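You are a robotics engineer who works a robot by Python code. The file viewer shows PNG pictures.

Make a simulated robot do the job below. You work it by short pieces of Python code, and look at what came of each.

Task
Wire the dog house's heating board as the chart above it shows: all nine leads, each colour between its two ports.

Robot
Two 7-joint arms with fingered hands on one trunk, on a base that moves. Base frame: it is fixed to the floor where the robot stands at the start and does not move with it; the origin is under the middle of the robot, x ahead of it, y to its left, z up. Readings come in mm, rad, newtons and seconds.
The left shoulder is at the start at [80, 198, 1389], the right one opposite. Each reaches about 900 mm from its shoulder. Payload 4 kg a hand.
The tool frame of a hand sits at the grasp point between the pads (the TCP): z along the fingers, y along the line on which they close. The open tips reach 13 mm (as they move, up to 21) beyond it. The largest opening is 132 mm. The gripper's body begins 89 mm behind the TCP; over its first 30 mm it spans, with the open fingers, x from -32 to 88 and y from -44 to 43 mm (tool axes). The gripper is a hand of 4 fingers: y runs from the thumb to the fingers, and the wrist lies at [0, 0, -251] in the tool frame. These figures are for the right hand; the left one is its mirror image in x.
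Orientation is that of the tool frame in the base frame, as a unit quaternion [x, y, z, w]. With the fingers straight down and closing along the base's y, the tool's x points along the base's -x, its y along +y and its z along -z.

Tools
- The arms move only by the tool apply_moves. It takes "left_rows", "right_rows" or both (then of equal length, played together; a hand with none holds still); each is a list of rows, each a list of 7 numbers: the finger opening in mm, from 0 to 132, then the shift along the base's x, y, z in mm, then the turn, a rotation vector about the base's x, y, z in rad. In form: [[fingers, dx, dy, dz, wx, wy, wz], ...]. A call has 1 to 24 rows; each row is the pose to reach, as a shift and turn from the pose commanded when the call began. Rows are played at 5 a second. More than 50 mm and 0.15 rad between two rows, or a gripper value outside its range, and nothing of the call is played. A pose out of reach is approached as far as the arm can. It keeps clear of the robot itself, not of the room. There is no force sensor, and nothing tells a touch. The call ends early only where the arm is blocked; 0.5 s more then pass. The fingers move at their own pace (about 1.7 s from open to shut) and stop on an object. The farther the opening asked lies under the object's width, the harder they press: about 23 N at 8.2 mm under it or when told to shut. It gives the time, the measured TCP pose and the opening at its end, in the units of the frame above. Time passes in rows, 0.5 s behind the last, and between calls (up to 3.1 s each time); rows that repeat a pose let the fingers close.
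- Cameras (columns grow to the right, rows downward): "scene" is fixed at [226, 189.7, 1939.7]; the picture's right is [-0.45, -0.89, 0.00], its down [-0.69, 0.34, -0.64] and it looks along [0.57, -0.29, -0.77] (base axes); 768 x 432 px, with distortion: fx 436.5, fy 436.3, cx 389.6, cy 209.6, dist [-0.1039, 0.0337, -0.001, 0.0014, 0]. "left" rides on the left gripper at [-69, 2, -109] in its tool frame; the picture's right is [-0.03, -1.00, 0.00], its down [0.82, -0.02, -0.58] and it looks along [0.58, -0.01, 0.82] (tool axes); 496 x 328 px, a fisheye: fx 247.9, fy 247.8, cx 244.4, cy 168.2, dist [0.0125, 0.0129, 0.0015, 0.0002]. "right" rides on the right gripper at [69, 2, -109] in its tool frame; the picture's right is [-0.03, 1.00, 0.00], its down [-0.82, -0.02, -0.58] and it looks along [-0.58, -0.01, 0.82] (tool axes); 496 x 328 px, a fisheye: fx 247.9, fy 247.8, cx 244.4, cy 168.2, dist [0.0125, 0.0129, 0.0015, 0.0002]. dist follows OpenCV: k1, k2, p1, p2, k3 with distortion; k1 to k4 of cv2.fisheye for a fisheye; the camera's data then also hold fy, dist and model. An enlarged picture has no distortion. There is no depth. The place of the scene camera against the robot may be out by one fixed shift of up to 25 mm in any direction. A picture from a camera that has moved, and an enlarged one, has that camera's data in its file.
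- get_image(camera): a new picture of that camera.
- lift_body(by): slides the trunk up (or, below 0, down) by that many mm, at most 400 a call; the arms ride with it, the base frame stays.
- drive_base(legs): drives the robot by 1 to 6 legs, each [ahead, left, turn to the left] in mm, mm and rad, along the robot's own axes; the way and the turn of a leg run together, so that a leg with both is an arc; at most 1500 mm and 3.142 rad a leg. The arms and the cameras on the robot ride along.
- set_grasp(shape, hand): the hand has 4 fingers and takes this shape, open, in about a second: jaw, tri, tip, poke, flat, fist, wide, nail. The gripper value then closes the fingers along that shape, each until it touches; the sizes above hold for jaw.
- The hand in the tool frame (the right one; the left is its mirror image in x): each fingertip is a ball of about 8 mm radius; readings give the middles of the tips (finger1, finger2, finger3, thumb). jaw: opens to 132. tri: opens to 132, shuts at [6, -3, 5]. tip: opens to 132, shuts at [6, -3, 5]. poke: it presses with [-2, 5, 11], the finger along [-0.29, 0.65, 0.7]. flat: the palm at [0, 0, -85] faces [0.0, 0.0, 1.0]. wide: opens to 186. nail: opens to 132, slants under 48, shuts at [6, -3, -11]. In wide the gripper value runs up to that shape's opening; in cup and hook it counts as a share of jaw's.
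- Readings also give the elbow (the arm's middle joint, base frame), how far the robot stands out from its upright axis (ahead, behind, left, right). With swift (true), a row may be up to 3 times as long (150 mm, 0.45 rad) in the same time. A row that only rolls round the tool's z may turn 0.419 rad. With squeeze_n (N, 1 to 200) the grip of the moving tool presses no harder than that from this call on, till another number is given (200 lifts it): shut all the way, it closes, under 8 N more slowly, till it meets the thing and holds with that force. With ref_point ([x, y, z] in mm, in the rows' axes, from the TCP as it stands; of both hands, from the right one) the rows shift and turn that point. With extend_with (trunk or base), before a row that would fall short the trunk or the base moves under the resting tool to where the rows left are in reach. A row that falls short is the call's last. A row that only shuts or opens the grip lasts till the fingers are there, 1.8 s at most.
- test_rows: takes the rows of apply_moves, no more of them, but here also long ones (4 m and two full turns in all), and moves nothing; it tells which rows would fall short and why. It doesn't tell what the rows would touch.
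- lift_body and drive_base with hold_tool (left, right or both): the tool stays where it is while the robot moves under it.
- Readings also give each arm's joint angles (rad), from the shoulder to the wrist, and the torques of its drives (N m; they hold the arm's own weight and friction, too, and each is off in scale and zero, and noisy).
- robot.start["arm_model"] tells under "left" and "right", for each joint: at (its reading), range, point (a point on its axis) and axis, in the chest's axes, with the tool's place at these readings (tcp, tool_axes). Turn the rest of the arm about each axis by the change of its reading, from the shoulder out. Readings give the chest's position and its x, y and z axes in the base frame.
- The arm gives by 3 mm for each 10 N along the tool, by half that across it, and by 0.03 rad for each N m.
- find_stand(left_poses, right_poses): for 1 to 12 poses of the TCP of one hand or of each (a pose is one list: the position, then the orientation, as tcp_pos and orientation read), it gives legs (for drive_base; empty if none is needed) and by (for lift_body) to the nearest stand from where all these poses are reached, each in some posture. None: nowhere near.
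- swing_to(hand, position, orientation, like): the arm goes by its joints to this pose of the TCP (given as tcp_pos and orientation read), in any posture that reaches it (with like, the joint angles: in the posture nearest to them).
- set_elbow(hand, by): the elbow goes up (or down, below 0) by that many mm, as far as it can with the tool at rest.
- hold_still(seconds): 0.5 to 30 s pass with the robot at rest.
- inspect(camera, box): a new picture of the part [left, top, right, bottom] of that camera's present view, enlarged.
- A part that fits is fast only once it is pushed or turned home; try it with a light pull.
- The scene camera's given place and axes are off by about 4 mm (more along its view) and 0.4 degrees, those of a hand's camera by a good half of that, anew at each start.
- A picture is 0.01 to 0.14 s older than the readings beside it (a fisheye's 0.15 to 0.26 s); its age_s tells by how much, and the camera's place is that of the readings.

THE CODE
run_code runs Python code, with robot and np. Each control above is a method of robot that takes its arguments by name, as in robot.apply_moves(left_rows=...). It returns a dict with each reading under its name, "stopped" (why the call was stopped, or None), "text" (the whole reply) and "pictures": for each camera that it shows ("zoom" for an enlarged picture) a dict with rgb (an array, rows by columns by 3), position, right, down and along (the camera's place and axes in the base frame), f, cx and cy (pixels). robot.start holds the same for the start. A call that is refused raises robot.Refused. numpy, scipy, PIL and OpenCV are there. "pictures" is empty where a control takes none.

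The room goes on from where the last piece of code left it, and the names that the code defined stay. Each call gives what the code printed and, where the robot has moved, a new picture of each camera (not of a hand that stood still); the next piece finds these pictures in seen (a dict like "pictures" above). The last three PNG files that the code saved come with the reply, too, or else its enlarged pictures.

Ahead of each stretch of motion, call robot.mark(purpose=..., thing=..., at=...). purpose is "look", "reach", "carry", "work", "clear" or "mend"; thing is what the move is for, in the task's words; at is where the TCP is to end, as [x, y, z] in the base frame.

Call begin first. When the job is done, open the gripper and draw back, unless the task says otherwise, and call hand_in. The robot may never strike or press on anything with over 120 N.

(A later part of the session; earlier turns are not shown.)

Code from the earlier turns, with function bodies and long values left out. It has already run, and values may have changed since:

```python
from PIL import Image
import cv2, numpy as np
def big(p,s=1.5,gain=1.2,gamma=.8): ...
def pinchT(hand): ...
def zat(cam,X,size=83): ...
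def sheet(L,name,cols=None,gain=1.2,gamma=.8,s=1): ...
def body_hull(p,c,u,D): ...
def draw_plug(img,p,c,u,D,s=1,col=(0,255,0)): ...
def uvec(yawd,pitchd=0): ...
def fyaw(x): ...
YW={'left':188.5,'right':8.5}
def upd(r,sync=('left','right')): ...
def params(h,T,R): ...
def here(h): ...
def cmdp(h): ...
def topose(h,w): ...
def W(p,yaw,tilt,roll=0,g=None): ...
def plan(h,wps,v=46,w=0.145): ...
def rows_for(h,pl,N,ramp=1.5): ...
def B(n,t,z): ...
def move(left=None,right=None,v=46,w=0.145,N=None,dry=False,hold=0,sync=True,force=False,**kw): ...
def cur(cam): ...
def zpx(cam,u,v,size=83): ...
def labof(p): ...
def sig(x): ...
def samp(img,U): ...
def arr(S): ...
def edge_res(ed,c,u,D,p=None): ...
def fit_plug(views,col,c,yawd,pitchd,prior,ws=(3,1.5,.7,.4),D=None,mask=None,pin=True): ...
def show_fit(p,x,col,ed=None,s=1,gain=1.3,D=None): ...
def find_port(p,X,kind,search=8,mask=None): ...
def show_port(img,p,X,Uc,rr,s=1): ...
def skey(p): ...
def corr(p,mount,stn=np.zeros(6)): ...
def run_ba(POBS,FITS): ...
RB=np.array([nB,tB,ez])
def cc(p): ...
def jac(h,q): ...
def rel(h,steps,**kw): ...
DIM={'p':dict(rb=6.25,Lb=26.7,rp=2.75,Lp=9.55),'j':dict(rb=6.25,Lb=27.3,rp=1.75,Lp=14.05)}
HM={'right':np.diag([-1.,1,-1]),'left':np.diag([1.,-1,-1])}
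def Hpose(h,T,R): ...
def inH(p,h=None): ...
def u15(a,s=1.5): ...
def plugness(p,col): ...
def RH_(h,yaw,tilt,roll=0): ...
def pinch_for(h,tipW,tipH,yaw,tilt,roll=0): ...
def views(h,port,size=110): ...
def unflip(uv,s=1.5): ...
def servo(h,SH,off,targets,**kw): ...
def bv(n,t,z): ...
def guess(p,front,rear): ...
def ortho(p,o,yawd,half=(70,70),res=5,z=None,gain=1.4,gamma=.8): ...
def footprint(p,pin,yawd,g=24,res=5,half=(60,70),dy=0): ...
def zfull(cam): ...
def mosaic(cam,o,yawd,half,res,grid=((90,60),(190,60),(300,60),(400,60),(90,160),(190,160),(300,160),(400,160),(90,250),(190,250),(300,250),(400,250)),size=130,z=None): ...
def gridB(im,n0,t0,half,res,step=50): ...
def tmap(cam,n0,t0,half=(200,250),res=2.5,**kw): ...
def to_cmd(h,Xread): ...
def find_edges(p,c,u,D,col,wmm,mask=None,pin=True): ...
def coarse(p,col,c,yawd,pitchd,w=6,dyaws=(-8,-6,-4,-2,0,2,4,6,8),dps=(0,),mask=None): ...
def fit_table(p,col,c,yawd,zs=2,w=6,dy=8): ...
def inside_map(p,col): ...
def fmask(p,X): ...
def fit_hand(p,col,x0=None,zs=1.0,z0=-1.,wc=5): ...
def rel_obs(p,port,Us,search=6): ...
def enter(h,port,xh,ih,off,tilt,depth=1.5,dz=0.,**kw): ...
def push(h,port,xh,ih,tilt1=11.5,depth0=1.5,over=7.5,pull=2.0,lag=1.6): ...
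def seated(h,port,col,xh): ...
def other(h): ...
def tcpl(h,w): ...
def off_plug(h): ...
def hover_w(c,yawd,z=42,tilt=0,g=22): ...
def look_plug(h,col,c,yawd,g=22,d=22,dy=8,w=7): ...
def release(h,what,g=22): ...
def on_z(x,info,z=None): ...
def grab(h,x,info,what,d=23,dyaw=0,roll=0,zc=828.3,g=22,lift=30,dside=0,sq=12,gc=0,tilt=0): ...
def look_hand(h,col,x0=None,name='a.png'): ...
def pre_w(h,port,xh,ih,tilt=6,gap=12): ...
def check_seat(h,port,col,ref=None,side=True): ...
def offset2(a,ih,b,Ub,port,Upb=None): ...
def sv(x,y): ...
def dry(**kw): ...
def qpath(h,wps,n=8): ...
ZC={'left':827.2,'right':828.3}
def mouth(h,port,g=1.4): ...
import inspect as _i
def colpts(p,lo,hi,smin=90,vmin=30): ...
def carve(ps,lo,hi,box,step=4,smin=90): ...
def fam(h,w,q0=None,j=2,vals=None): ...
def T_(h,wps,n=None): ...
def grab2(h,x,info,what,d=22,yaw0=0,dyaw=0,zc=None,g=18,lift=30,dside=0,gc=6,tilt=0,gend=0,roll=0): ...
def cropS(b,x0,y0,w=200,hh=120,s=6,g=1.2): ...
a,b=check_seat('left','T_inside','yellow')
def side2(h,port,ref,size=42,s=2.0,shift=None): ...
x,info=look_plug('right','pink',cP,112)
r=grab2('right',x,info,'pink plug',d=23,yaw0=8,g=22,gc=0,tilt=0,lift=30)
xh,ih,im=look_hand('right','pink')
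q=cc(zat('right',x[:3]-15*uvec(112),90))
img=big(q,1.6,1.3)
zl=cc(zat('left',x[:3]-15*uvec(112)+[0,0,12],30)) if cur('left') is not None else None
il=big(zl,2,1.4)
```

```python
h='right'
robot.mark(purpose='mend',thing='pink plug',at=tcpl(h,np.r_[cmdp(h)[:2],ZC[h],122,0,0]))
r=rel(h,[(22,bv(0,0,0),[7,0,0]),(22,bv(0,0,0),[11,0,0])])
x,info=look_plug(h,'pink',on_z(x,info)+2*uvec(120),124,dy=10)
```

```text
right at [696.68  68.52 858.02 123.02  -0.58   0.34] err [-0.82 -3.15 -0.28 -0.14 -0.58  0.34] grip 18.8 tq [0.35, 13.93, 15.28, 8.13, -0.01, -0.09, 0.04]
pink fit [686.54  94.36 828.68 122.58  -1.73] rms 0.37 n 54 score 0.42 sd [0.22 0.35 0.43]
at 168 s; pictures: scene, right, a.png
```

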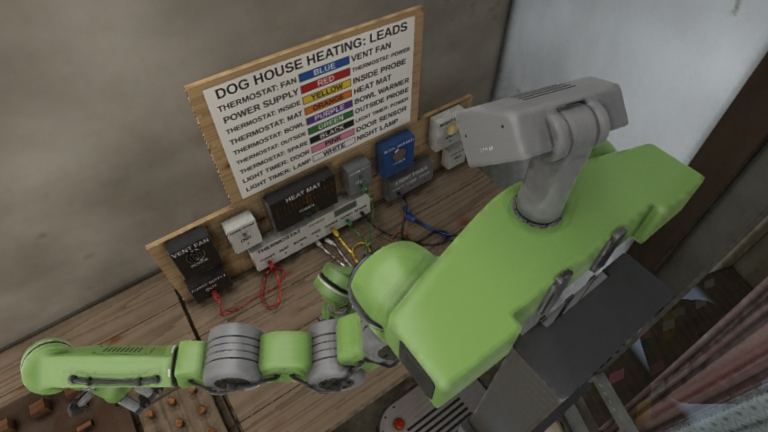

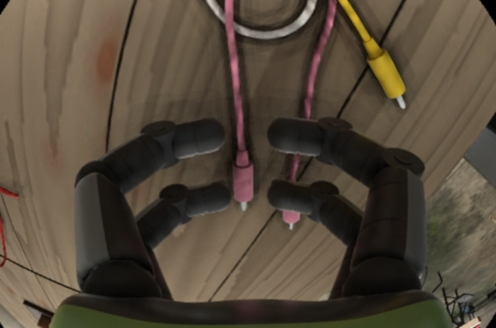

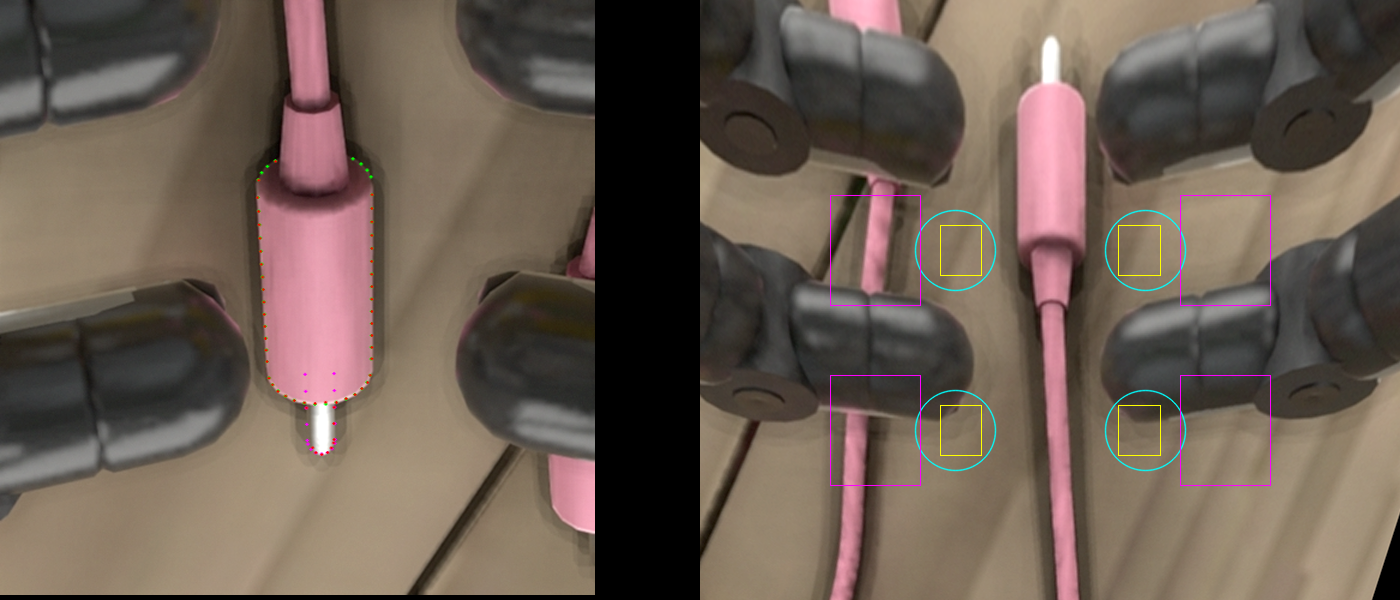

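```python
def down(h,x,info,d=22,yaw0=0,dyaw=0,zc=None,g=22,dside=0,tilt=0,roll=0,ecomp=1.):
    c=on_z(x,info);u=uvec(x[3]);e=(here(h)-cmdp(h))*ecomp;pc=c-d*u+dside*uvec(x[3]+90)-e[:3];pc[2]=zc or ZC[h];yw=x[3]+dyaw-e[3];yw+=360*np.round((YW[h]-yw)/360)
    c0=cmdp(h);D=pc-c0[:3];A=np.array([yw,tilt,roll])-c0[3:];Y=np.array([yaw0,0,0]);n=max(1,int(np.ceil((-D[2]-12)/16)),int(np.ceil(np.linalg.norm(A+Y)/7)))
    st=[(g,np.r_[D[:2]*min(1,(i+1)/n*1.15),(D[2]+12)*(i+1)/n],(A+Y)*min(1,(i+1)/n*1.15)) for i in range(n)]+[(g,D+[0,0,3.5],A+Y),(g,D,A+Y/2)]+([(g,D,A)] if yaw0 else [])
    r=rel(h,st);print('tips',r[h+'_fingertips'],'d now',(c-here(h)[:3])@u,'side',(here(h)[:3]-c)@uvec(x[3]+90));return r
r=down('right',x,info,d=22,zc=826.8,ecomp=.6)
cur('right');a=zat('right',here('right')[:3]+RH_('right',*here('right')[3:])@[6,0,0],125)
xh,ih=fit_hand(a,'pink');Image.fromarray(show_fit(ih['q'],xh,'pink',ih['eds'][0],1.6,1.4)).save('a.png')
```

```text
right at [697.47  78.3  829.02 122.61  -0.26  -0.01] err [-0.64 -0.66  2.22 -0.05 -0.26 -0.01] grip 20.8 tq [0.78, 13.19, 13.75, 7.5, 0.16, -0.17, 0.05]
tips [[18.6, 19.4, -11.5], [-17.9, 19.6, -11.6], [-18.2, -18.8, -10.6], [19.3, -18.6, -10.0]] d now 20.8856391166205 side -0.539956355536464
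pink in hand [19.15  0.52 -2.23 -0.2  -2.55] sd [0.58 0.05 0.49 0.29 0.74] rms 0.57 n 32 b [ 0.    0.58 -1.38] S [31.44  0.48 -2.78]
at 169 s; pictures: scene, right, a.png
```

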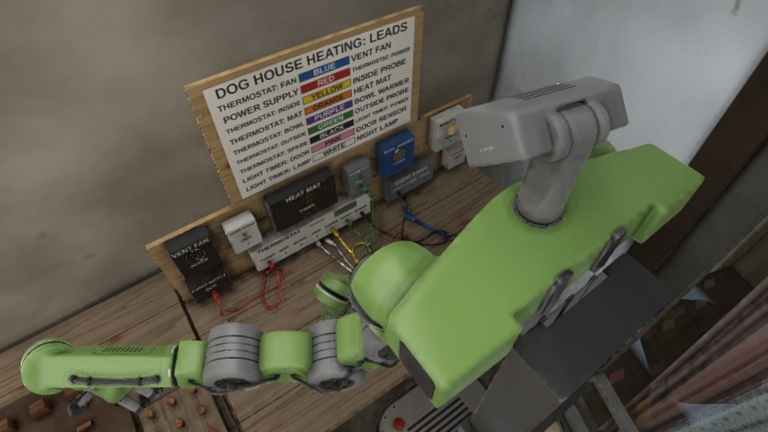

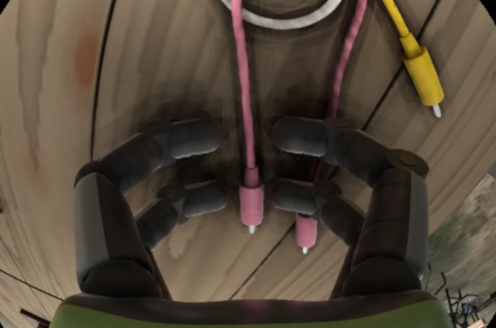

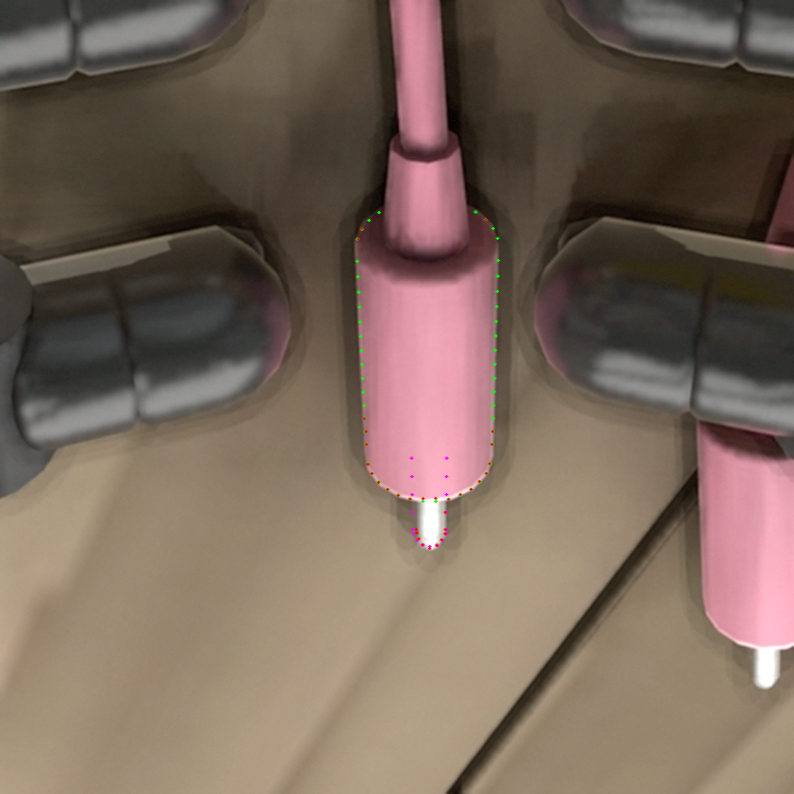

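```python
def shut(h,col,gc=0,gend=0,lift=30):
    st=[(gc,bv(0,0,0)),(gc,bv(0,0,0))]+[(gc if z<20 else gend,bv(0,0,z)) for z in(6,16,30,46) if z<=lift]
    r=rel(h,st,squeeze_n=12);print('tips',r[h+'_fingertips'])
    xh,ih,im=look_hand(h,col);sheet([im,big(zpx(h,250,130,260),1.3,1.4)],'a.png');return xh,ih
xh,ih=shut('right','pink')
```

```text
right at [697.54  76.59 858.61 122.61  -0.3   -0.17] err [-0.56 -2.37  1.81 -0.05 -0.3  -0.17] grip 0.2 tq [0.27, 14.98, 15.11, 7.48, -0.06, -0.06, 0.0]
tips [[17.8, 7.2, -7.7], [-18.1, 13.7, -11.0], [-18.3, -13.7, -11.0], [19.1, -7.5, -8.1]]
pink in hand [15.09  2.78  0.83 19.02  6.3 ] sd [0.61 0.11 0.67 0.37 1.13] rms 0.89 n 11 b [ 0.   -2.43 -0.94] S [26.65  6.76  2.17]
at 171 s; pictures: scene, right, a.png
```

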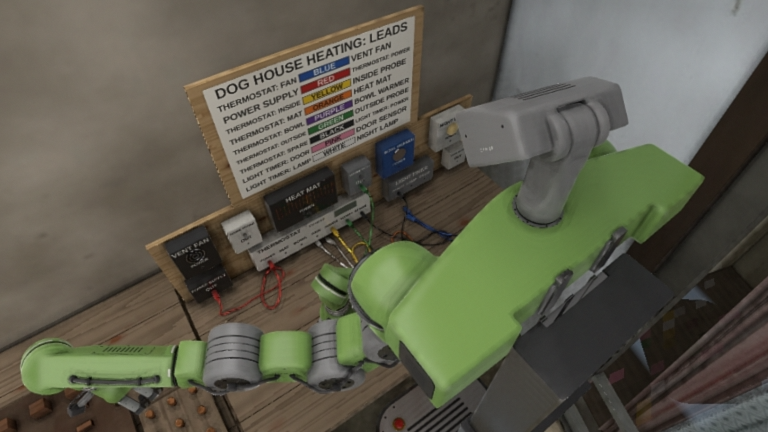

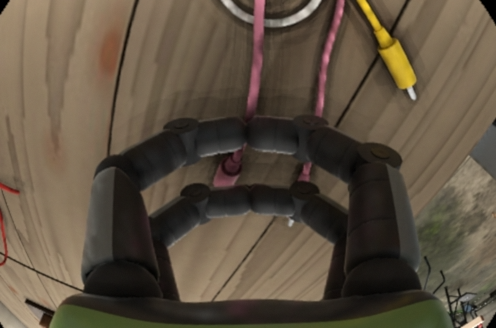

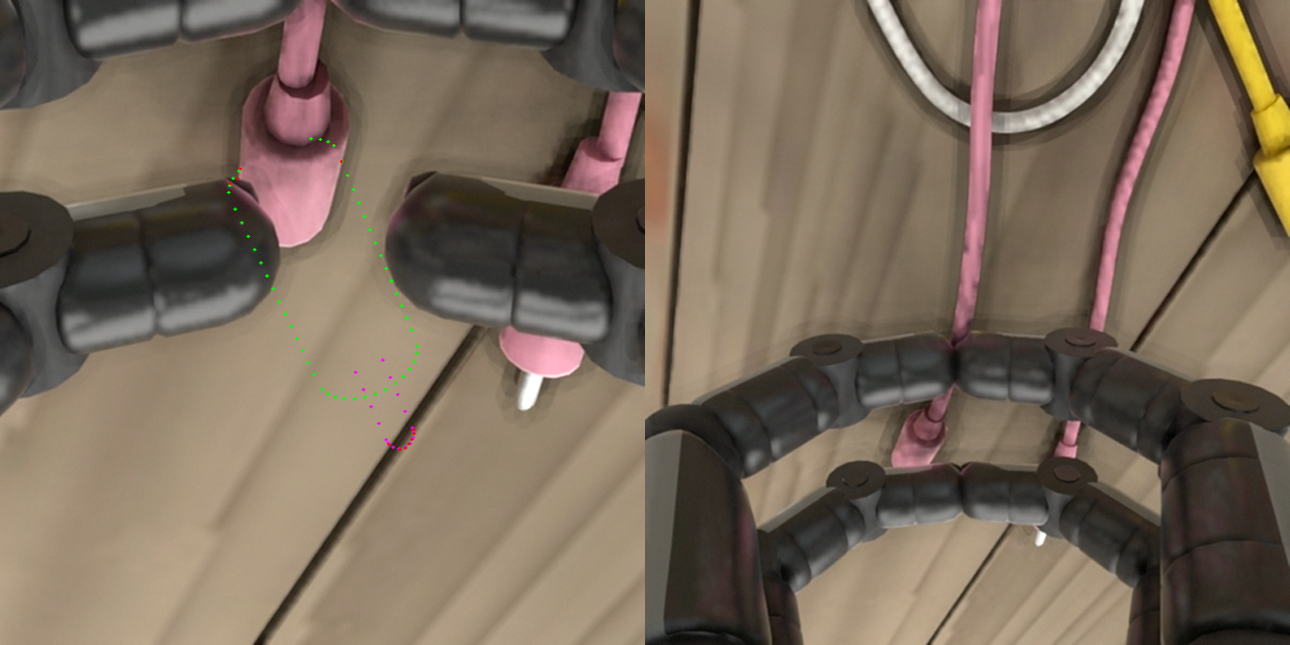

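```python
h='right'
sh=-30*uvec(122.6+90)+8*uvec(122.6)
robot.mark(purpose='mend',thing='pink plug',at=tcpl(h,cmdp(h)+np.r_[sh+[0,0,-12],-12,0,0]))
r=rel(h,[(0,sh*.4+[0,0,-2],[-5,0,0]),(0,sh*.85+[0,0,-7],[-10,0,0]),(0,sh+[0,0,-12],[-12,0,0]),(24,sh+[0,0,-12],[-12,0,0]),(24,sh+[0,0,-4],[-12,0,0])])
cur(h);zw=zpx(h,250,150,200);Image.fromarray(big(zw,1.6,1.3)).save('b.png');print(r['right_fingertips'])
```

```text
right at [717.68 100.85 852.35 110.87  -0.16   0.03] err [-1.39 -1.01 -0.45  0.2  -0.16  0.03] grip 23.6 tq [0.79, 16.9, 15.13, 7.47, -0.04, -0.01, 0.0]
[[18.2, 19.8, -11.0], [-17.6, 20.5, -11.3], [-18.8, -19.6, -10.4], [20.0, -19.9, -11.5]]
at 173 s; pictures: scene, right, b.png
```

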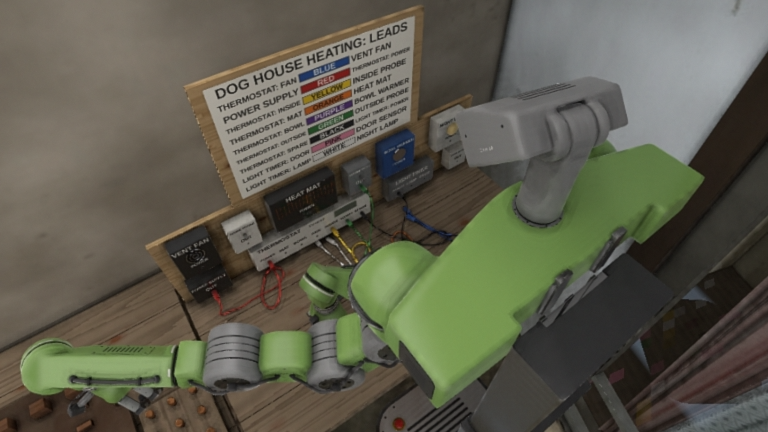

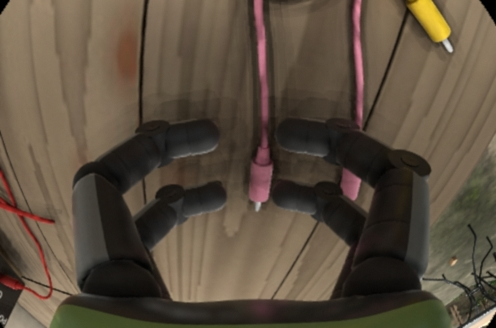

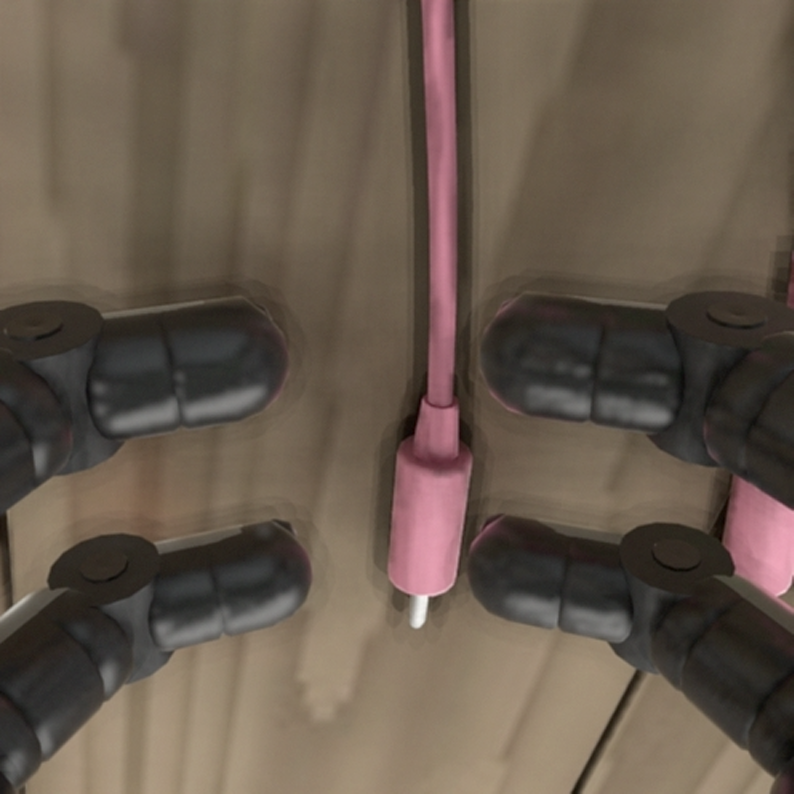

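```python
h='right'
c_,y_=guess(cc(zw),np.array([423,580])/1.6,np.array([434,450])/1.6)
x,info=look_plug(h,'pink',c_,y_,dy=10)
r=down(h,x,info,d=22,zc=826.6,g=22,ecomp=.6)
cur('right');a=zat('right',here('right')[:3]+RH_('right',*here('right')[3:])@[6,0,0],125)
xh,ih=fit_hand(a,'pink',zs=4);Image.fromarray(show_fit(ih['q'],xh,'pink',ih['eds'][0],1.6,1.4)).save('b.png')
```

```text
pink fit [706.84 117.32 831.41 106.54  -1.77] rms 0.46 n 58 score 0.40 sd [0.14 0.32 0.35]
right at [712.49  99.01 828.23 106.51  -0.23   0.12] err [ 0.16 -1.39  1.63  0.1  -0.23  0.12] grip 23.2 tq [0.56, 15.05, 14.06, 7.59, 0.04, -0.19, 0.08]
tips [[17.9, 19.4, -10.6], [-18.2, 19.2, -10.6], [-18.4, -18.8, -11.3], [18.9, -19.4, -10.8]] d now 23.030704502961846 side -0.7327627671701223
pink in hand [19.77  0.67 -0.92 -0.12 -1.9 ] sd [0.6  0.05 0.49 0.26 0.83] rms 0.47 n 36 b [ 0.    0.71 -0.26] S [32.06  0.65 -1.33]
at 174 s; pictures: scene, right, a.png, b.png
```

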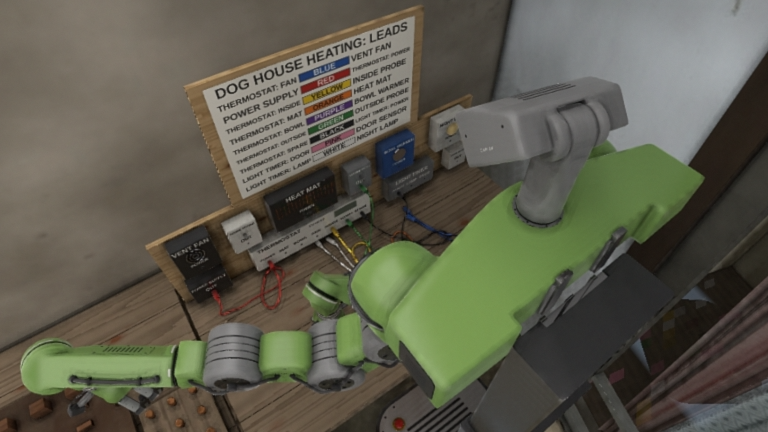

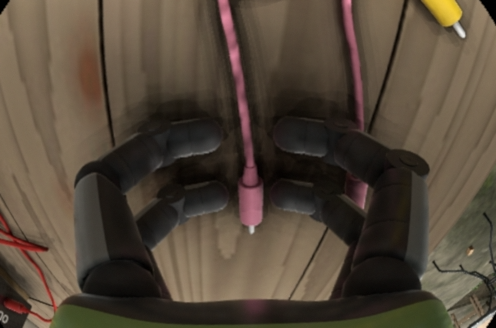

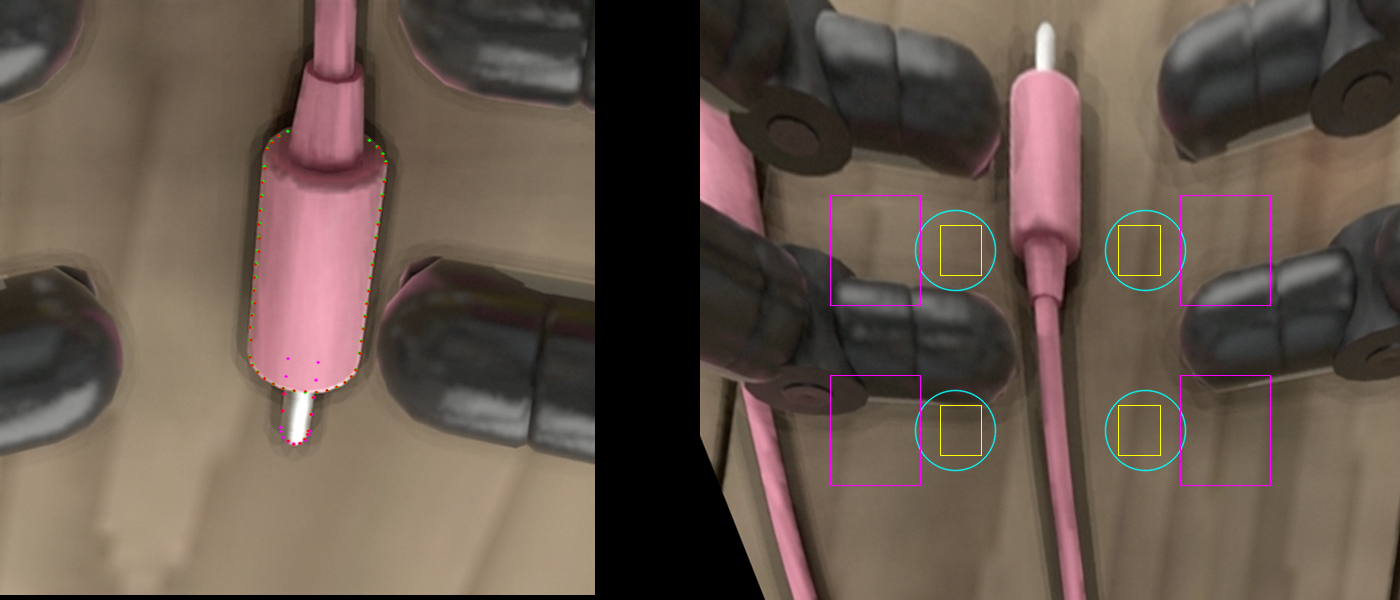

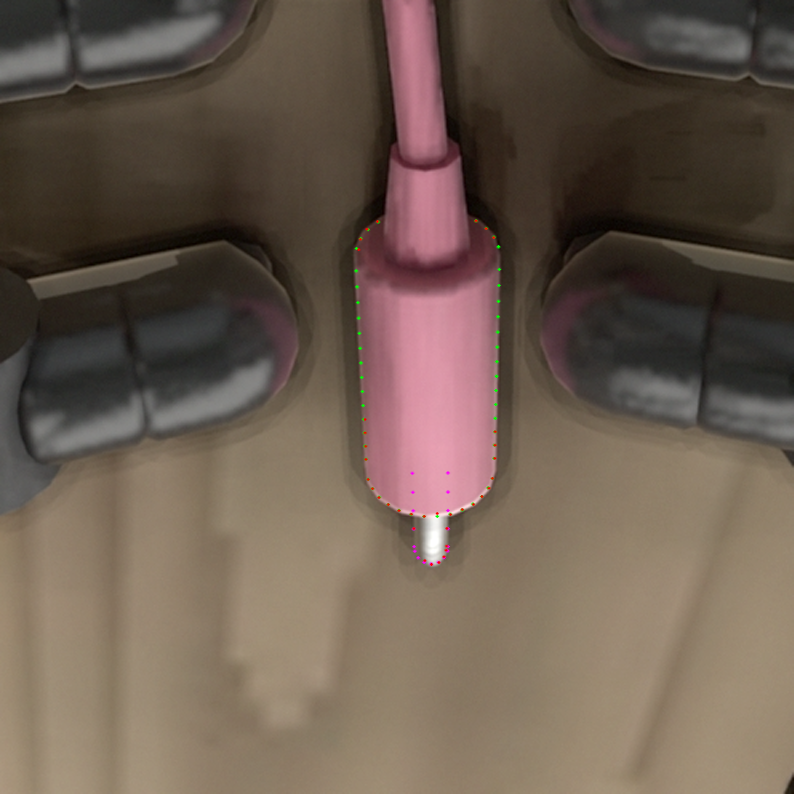

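```python
r=rel('right',[(22,bv(0,0,-2))]);print(r['right_fingertips'])
cur('right');a=zat('right',here('right')[:3]+RH_('right',*here('right')[3:])@[6,0,0],125)
xh,ih=fit_hand(a,'pink',zs=4);Image.fromarray(show_fit(ih['q'],xh,'pink',ih['eds'][0],1.6,1.4)).save('b.png')
```

```text
right at [712.32  98.98 827.88 106.42  -0.07   0.09] err [-0.   -1.41  3.28  0.   -0.07  0.09] grip 23.4 tq [0.74, 13.89, 12.0, 6.04, 0.02, -0.05, 0.01]
[[17.9, 19.4, -10.6], [-18.2, 19.2, -10.6], [-18.4, -18.8, -11.3], [18.9, -19.4, -10.8]]
pink in hand [19.48  0.22 -0.09 -0.01 -1.93] sd [0.57 0.05 0.47 0.25 0.78] rms 0.41 n 37 b [0.   0.22 0.57] S [31.77  0.22 -0.5 ]
at 175 s; pictures: scene, b.png
```

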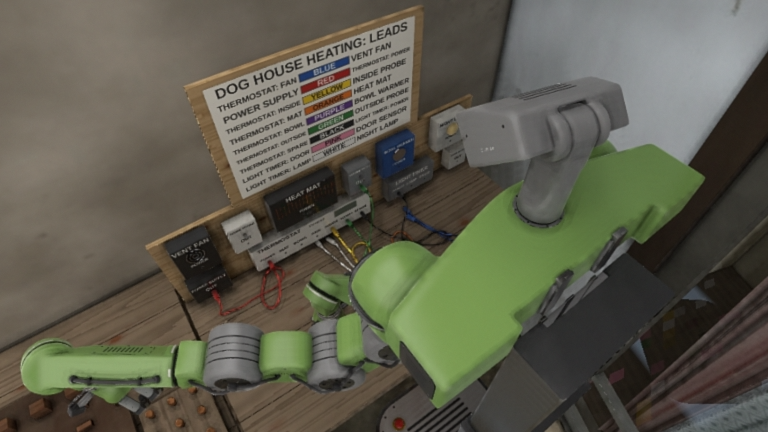

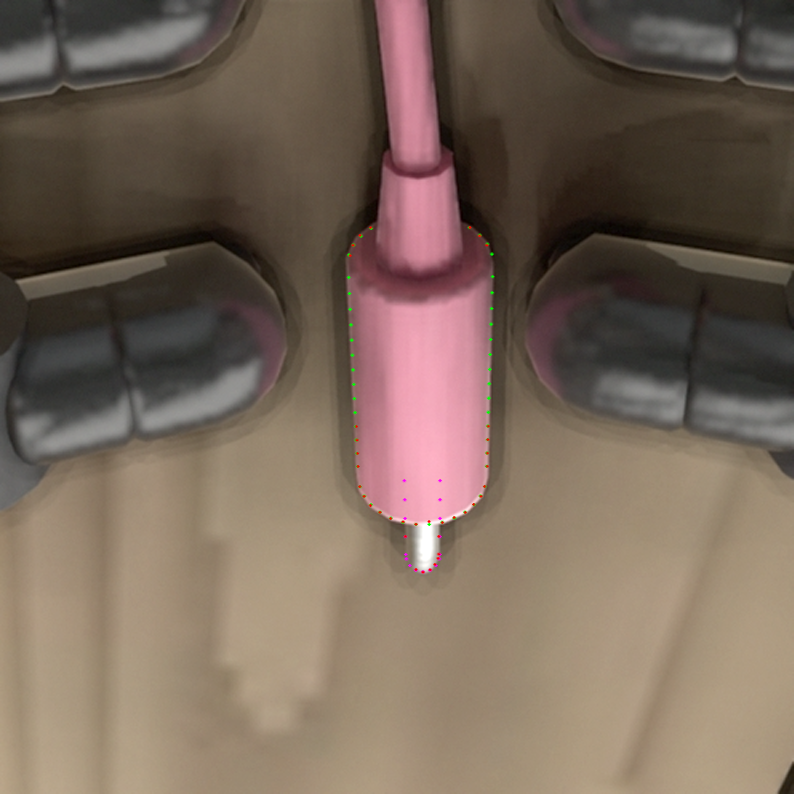

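```python
ZC={'left':824.6,'right':825.4}
def shut(h,col,gc=0,gend=0,lift=30,sq=8,z0=0):
    st=[(gc,bv(0,0,z0)),(gc,bv(0,0,z0))]+[(gc if z<20 else gend,bv(0,0,z)) for z in(8,18,33,48) if z<=lift+3]
    r=rel(h,st,squeeze_n=sq);print('tips',r[h+'_fingertips'])
    xh,ih,im=look_hand(h,col);sheet([im,big(zpx(h,250,130,260),1.3,1.4)],'a.png');return xh,ih
robot.mark(purpose='reach',thing='pink plug',at=tcpl('right',cmdp('right')))
xh,ih=shut('right','pink',z0=.6)
```

```text
right at [712.03  98.83 857.71 106.42  -0.3    0.21] err [-0.3  -1.56  0.11  0.   -0.3   0.21] grip 0.8 tq [1.32, 17.01, 14.89, 7.39, 0.01, -0.03, 0.02]
tips [[17.2, 6.5, -7.2], [-17.8, 13.6, -11.4], [-17.4, -13.8, -11.0], [19.4, -8.4, -7.3]]
pink in hand [11.74 -7.27 -0.55 -6.59  2.47] sd [0.86 0.34 2.09 1.   8.16] rms 0.72 n 12 b [ 0.   -5.91 -1.06] S [23.95 -8.68 -0.02]
at 177 s; pictures: scene, right, a.png
```

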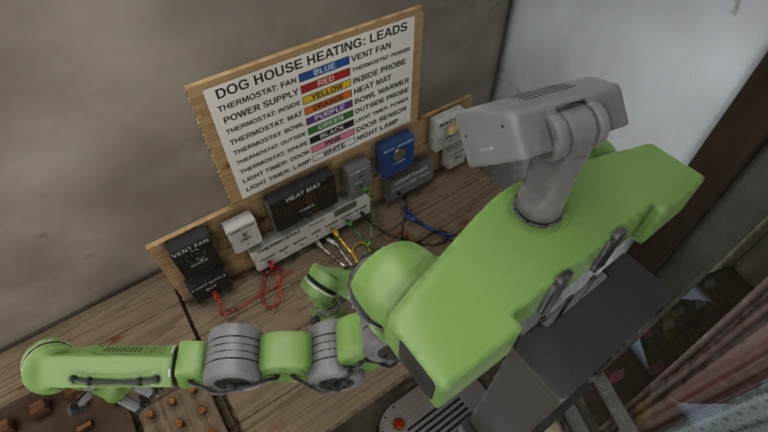

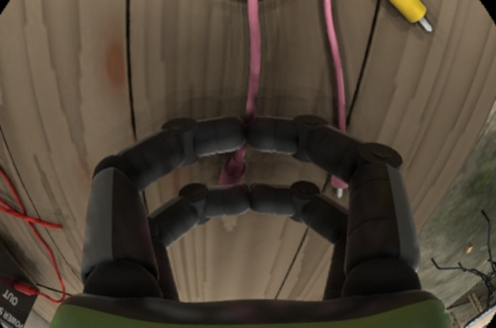

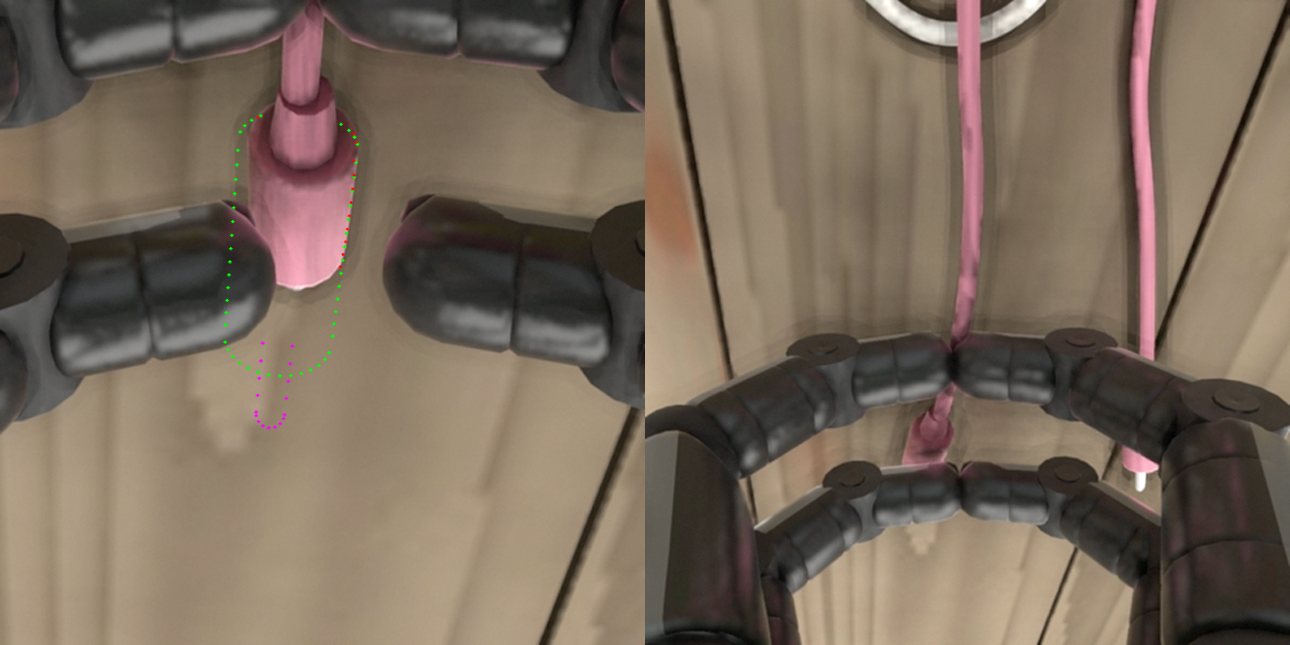

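```python
h='right'
robot.mark(purpose='mend',thing='pink plug',at=tcpl(h,np.r_[cmdp(h)[:2],ZC[h],cmdp(h)[3:]]))
u=uvec(cmdp(h)[3])
r=rel(h,[(0,[0,0,-7]+3*u),(0,[0,0,-12]+4*u),(24,[0,0,-12]+4*u)])
cur(h);zw=zpx(h,250,150,200);Image.fromarray(big(zw,1.6,1.3)).save('b.png');print(r['right_fingertips'])
```

```text
right at [709.73 103.03 845.21 106.42  -0.3    0.21] err [-1.47 -1.2  -0.39  0.   -0.3   0.21] grip 23.6 tq [0.57, 16.11, 15.29, 7.9, 0.01, -0.08, 0.04]
[[18.1, 20.5, -10.9], [-18.1, 20.9, -11.2], [-18.1, -20.1, -10.9], [19.3, -19.8, -11.0]]
at 179 s; pictures: scene, right, b.png
```

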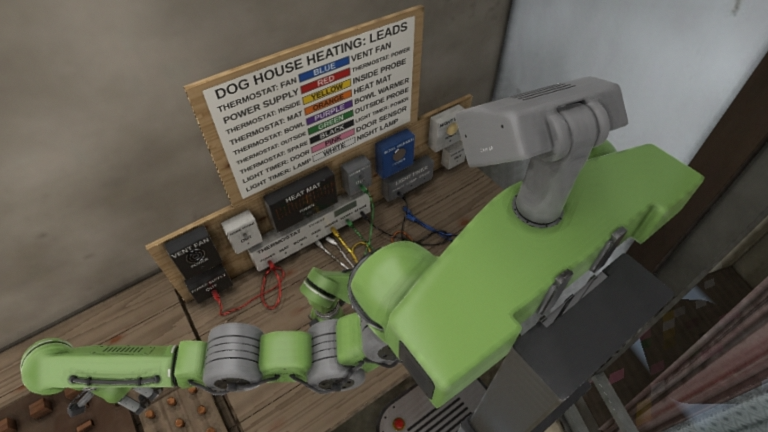

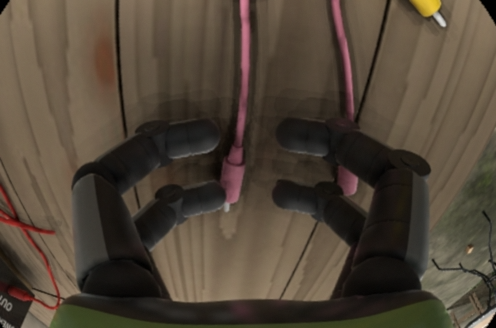

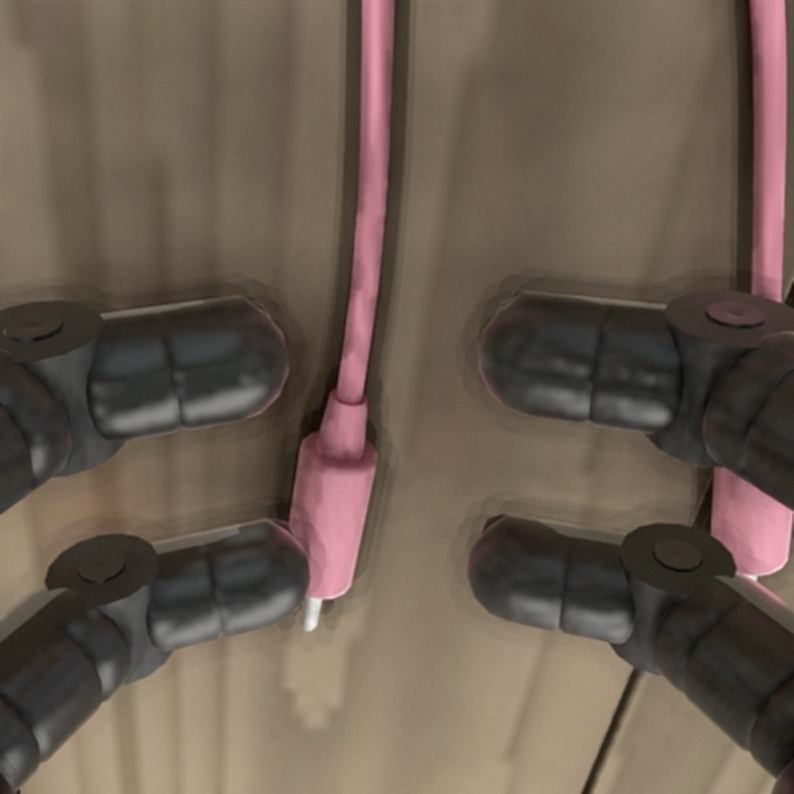

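```python
h='right'
c_,y_=guess(cc(zw),np.array([320,583])/1.6,np.array([338,450])/1.6)
x,info=look_plug(h,'pink',c_,y_,dy=10)
r=down(h,x,info,d=22.5,g=24,ecomp=.6)
r=rel(h,[(6,bv(0,0,0)),(6,bv(0,0,0))],squeeze_n=12);print(r['right_fingertips'])
xh,ih,im0=look_hand(h,'pink')
r=rel(h,[(6,bv(0,0,8)),(6,bv(0,0,18)),(6,bv(0,0,32))]);print(r['right_fingertips'])
xh,ih,im=look_hand(h,'pink');sheet([im0,im,big(zpx(h,250,130,260),1.3,1.4)],'a.png')
```

```text
pink fit [720.01 123.14 828.42  95.28  -1.53] rms 0.39 n 46 score 0.33 sd [0.08 0.32 0.34]
right at [722.66 101.84 826.78  95.27  -0.08   0.08] err [-0.09 -0.85  1.38 -0.01 -0.08  0.08] grip 23.9 tq [0.97, 14.25, 12.83, 6.44, 0.01, -0.03, 0.04]
tips [[18.1, 20.5, -10.9], [-18.1, 20.9, -11.2], [-18.1, -20.1, -10.9], [19.3, -19.8, -11.0]] d now 22.70742230474553 side -0.7773969965429594
right at [722.66 102.04 827.18  95.27  -0.08   0.08] err [-0.09 -0.65  1.78 -0.01 -0.08  0.08] grip 9.8 tq [0.78, 13.42, 12.8, 6.38, 0.05, -0.13, 0.02]
[[17.6, 11.5, -10.9], [-18.4, 13.3, -10.8], [-18.1, -13.1, -11.3], [18.9, -12.0, -10.9]]
pink in hand [20.33  0.32  0.07  2.92 -1.33] sd [0.53 0.05 0.43 0.29 0.73] rms 0.45 n 34 b [ 0.   -0.72  0.54] S [32.62  0.94 -0.22]
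right at [721.58 101.76 856.95  95.27  -0.15   0.17] err [-1.17 -0.94 -0.45 -0.01 -0.15  0.17] grip 5.5 tq [0.92, 16.97, 15.01, 7.63, -0.02, -0.02, -0.02]
[[18.0, 6.1, -13.0], [-17.7, 12.3, -9.4], [-17.9, -11.9, -10.3], [19.2, -10.4, -12.2]]
pink in hand [22.37 -1.32 -0.75  1.86 -2.72] sd [0.59 0.05 0.48 0.41 0.71] rms 0.53 n 36 b [ 0.   -2.05  0.31] S [34.64 -0.92 -1.33]
at 182 s; pictures: scene, right, a.png
```

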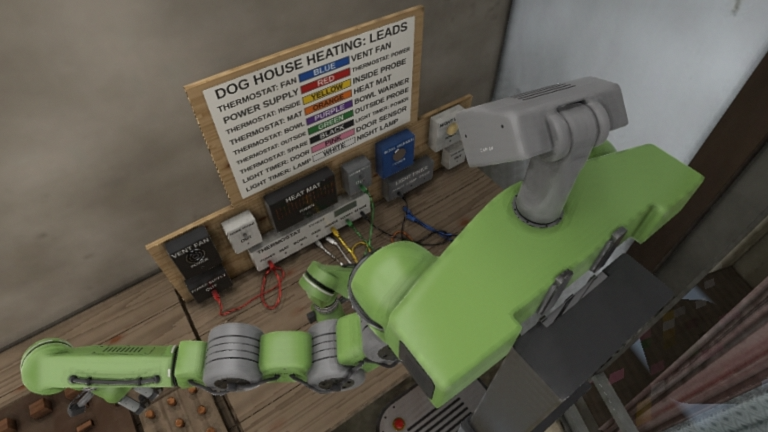

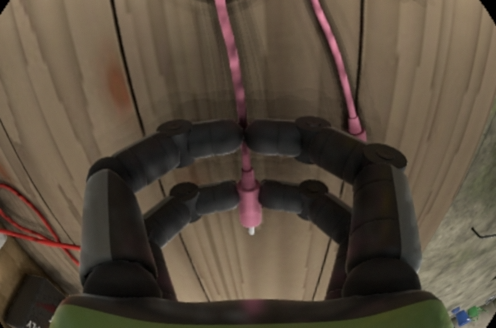

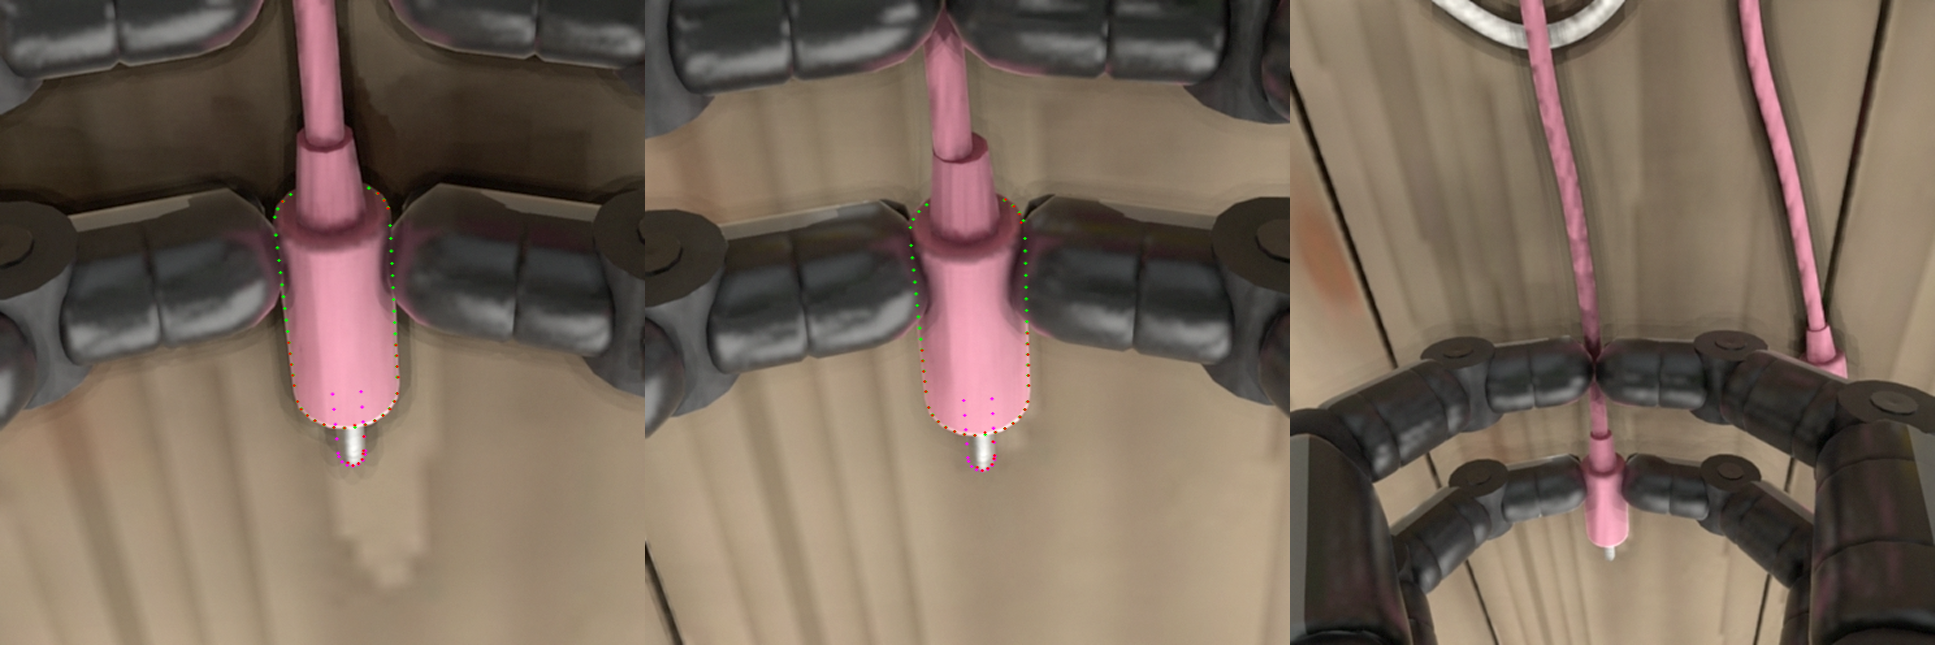

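```python
h='right'
pre=pre_w(h,'L_door',xh,ih,tilt=6);print(pre,RB@pre[:3],RB@cmdp(h)[:3])
wr=[W(B(760,-70,885),75,0),W(B(785,-200,915),42,0),W(B(805,-380,935),18,1),W(B(880,-530,915),9,4),W(pre[:3]+bv(-14,3,10),pre[3],6),(pre,None)]
wl=[W(B(880,380,1000),286,24)]
print(T_(h,wr),'|',T_(h,[W(w[0][:3]+[0,0,25],*w[0][3:5]) for w in wr[:4]]))
robot.mark(purpose='carry',thing='pink plug',at=tcpl(h,pre))
r=move(right=wr,left=wl,sync=False)
a,b=views(h,'L_door');xh,ih=fit_hand(a,'pink',xh)
sheet([show_fit(ih['q'],xh,'pink',ih['eds'][0],1.5,1.4),big(b,1.5,1.2)[::-1,::-1]],'a.png')
```

```text
[1039.85 -407.12  863.57    7.13    6.      0.  ] [ 963.4  -564.72  863.57] [729.92 -11.59 857.4 ]
every row is in reach | every row is in reach
left hand would fall short: row 13, 14, 15, 16, 17, 18 (row 13: the arm is stretched; short by 5.0 mm and 0.017 rad; no clear posture reaches the last pose from here; it does with the base 71.0 mm ahead and 71.0 to the left; it does with the tool turned by [0.14, -0.454, 0.209] rad about the base axes; with extend_with the robot looks for a place from which the rows are in reach)
left fingertips at the last pose, as now bent (base frame): [[782.0, 538.0, 986.0], [791.0, 506.0, 999.0], [827.0, 517.0, 1000.0], [818.0, 548.0, 986.0]]
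right fingertips at the last pose, as now bent (base frame): [[1003.0, -407.0, 862.0], [1038.0, -397.0, 863.0], [1041.0, -421.0, 863.0], [1004.0, -423.0, 861.0]]
Traceback (most recent call last):
  File "code125", line 7, in <module>
    r=move(right=wr,left=wl,sync=False)
  File "code25", line 15, in move
    if not t['text'].startswith('every row is in reach') and not force: print(t['text']);raise Exception('test failed')
                                                                                         ^^^^^^^^^^^^^^^^^^^^^^^^^^^^^^
Exception: test failed
at 182 s; pictures: scene
```

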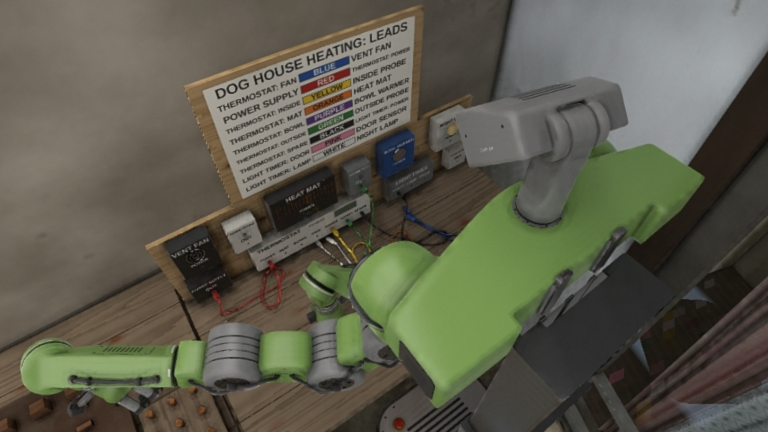

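```python
wl=[W(B(850,305,1000),288,24)]
r=move(right=wr,left=wl,sync=False)
a,b=views(h,'L_door');xh,ih=fit_hand(a,'pink',xh)
sheet([show_fit(ih['q'],xh,'pink',ih['eds'][0],1.5,1.4),big(b,1.5,1.2)[::-1,::-1]],'a.png');print(r['right_fingertips'])
```

```text
left n 18 at [791.4  432.61 999.24 288.27  23.87  -0.12] err [-0.45 -1.56 -0.76  0.27 -0.13 -0.12] grip 22.2
right n 18 at [1038.33 -408.22  863.81    7.12    5.97   -0.03] err [-1.52 -1.1   0.24 -0.02 -0.03 -0.03] grip 5.9
pink in hand [22.   -1.78 -0.64  0.45 -0.46] sd [0.47 0.04 0.38 0.24 0.62] rms 0.37 n 40 b [ 0.   -1.95 -0.47] S [34.29 -1.68 -0.74]
[[18.0, 10.7, -11.6], [-17.7, 12.3, -9.4], [-17.9, -11.9, -10.3], [19.9, -11.3, -10.0]]
at 187 s; pictures: scene, right, left, a.png
```

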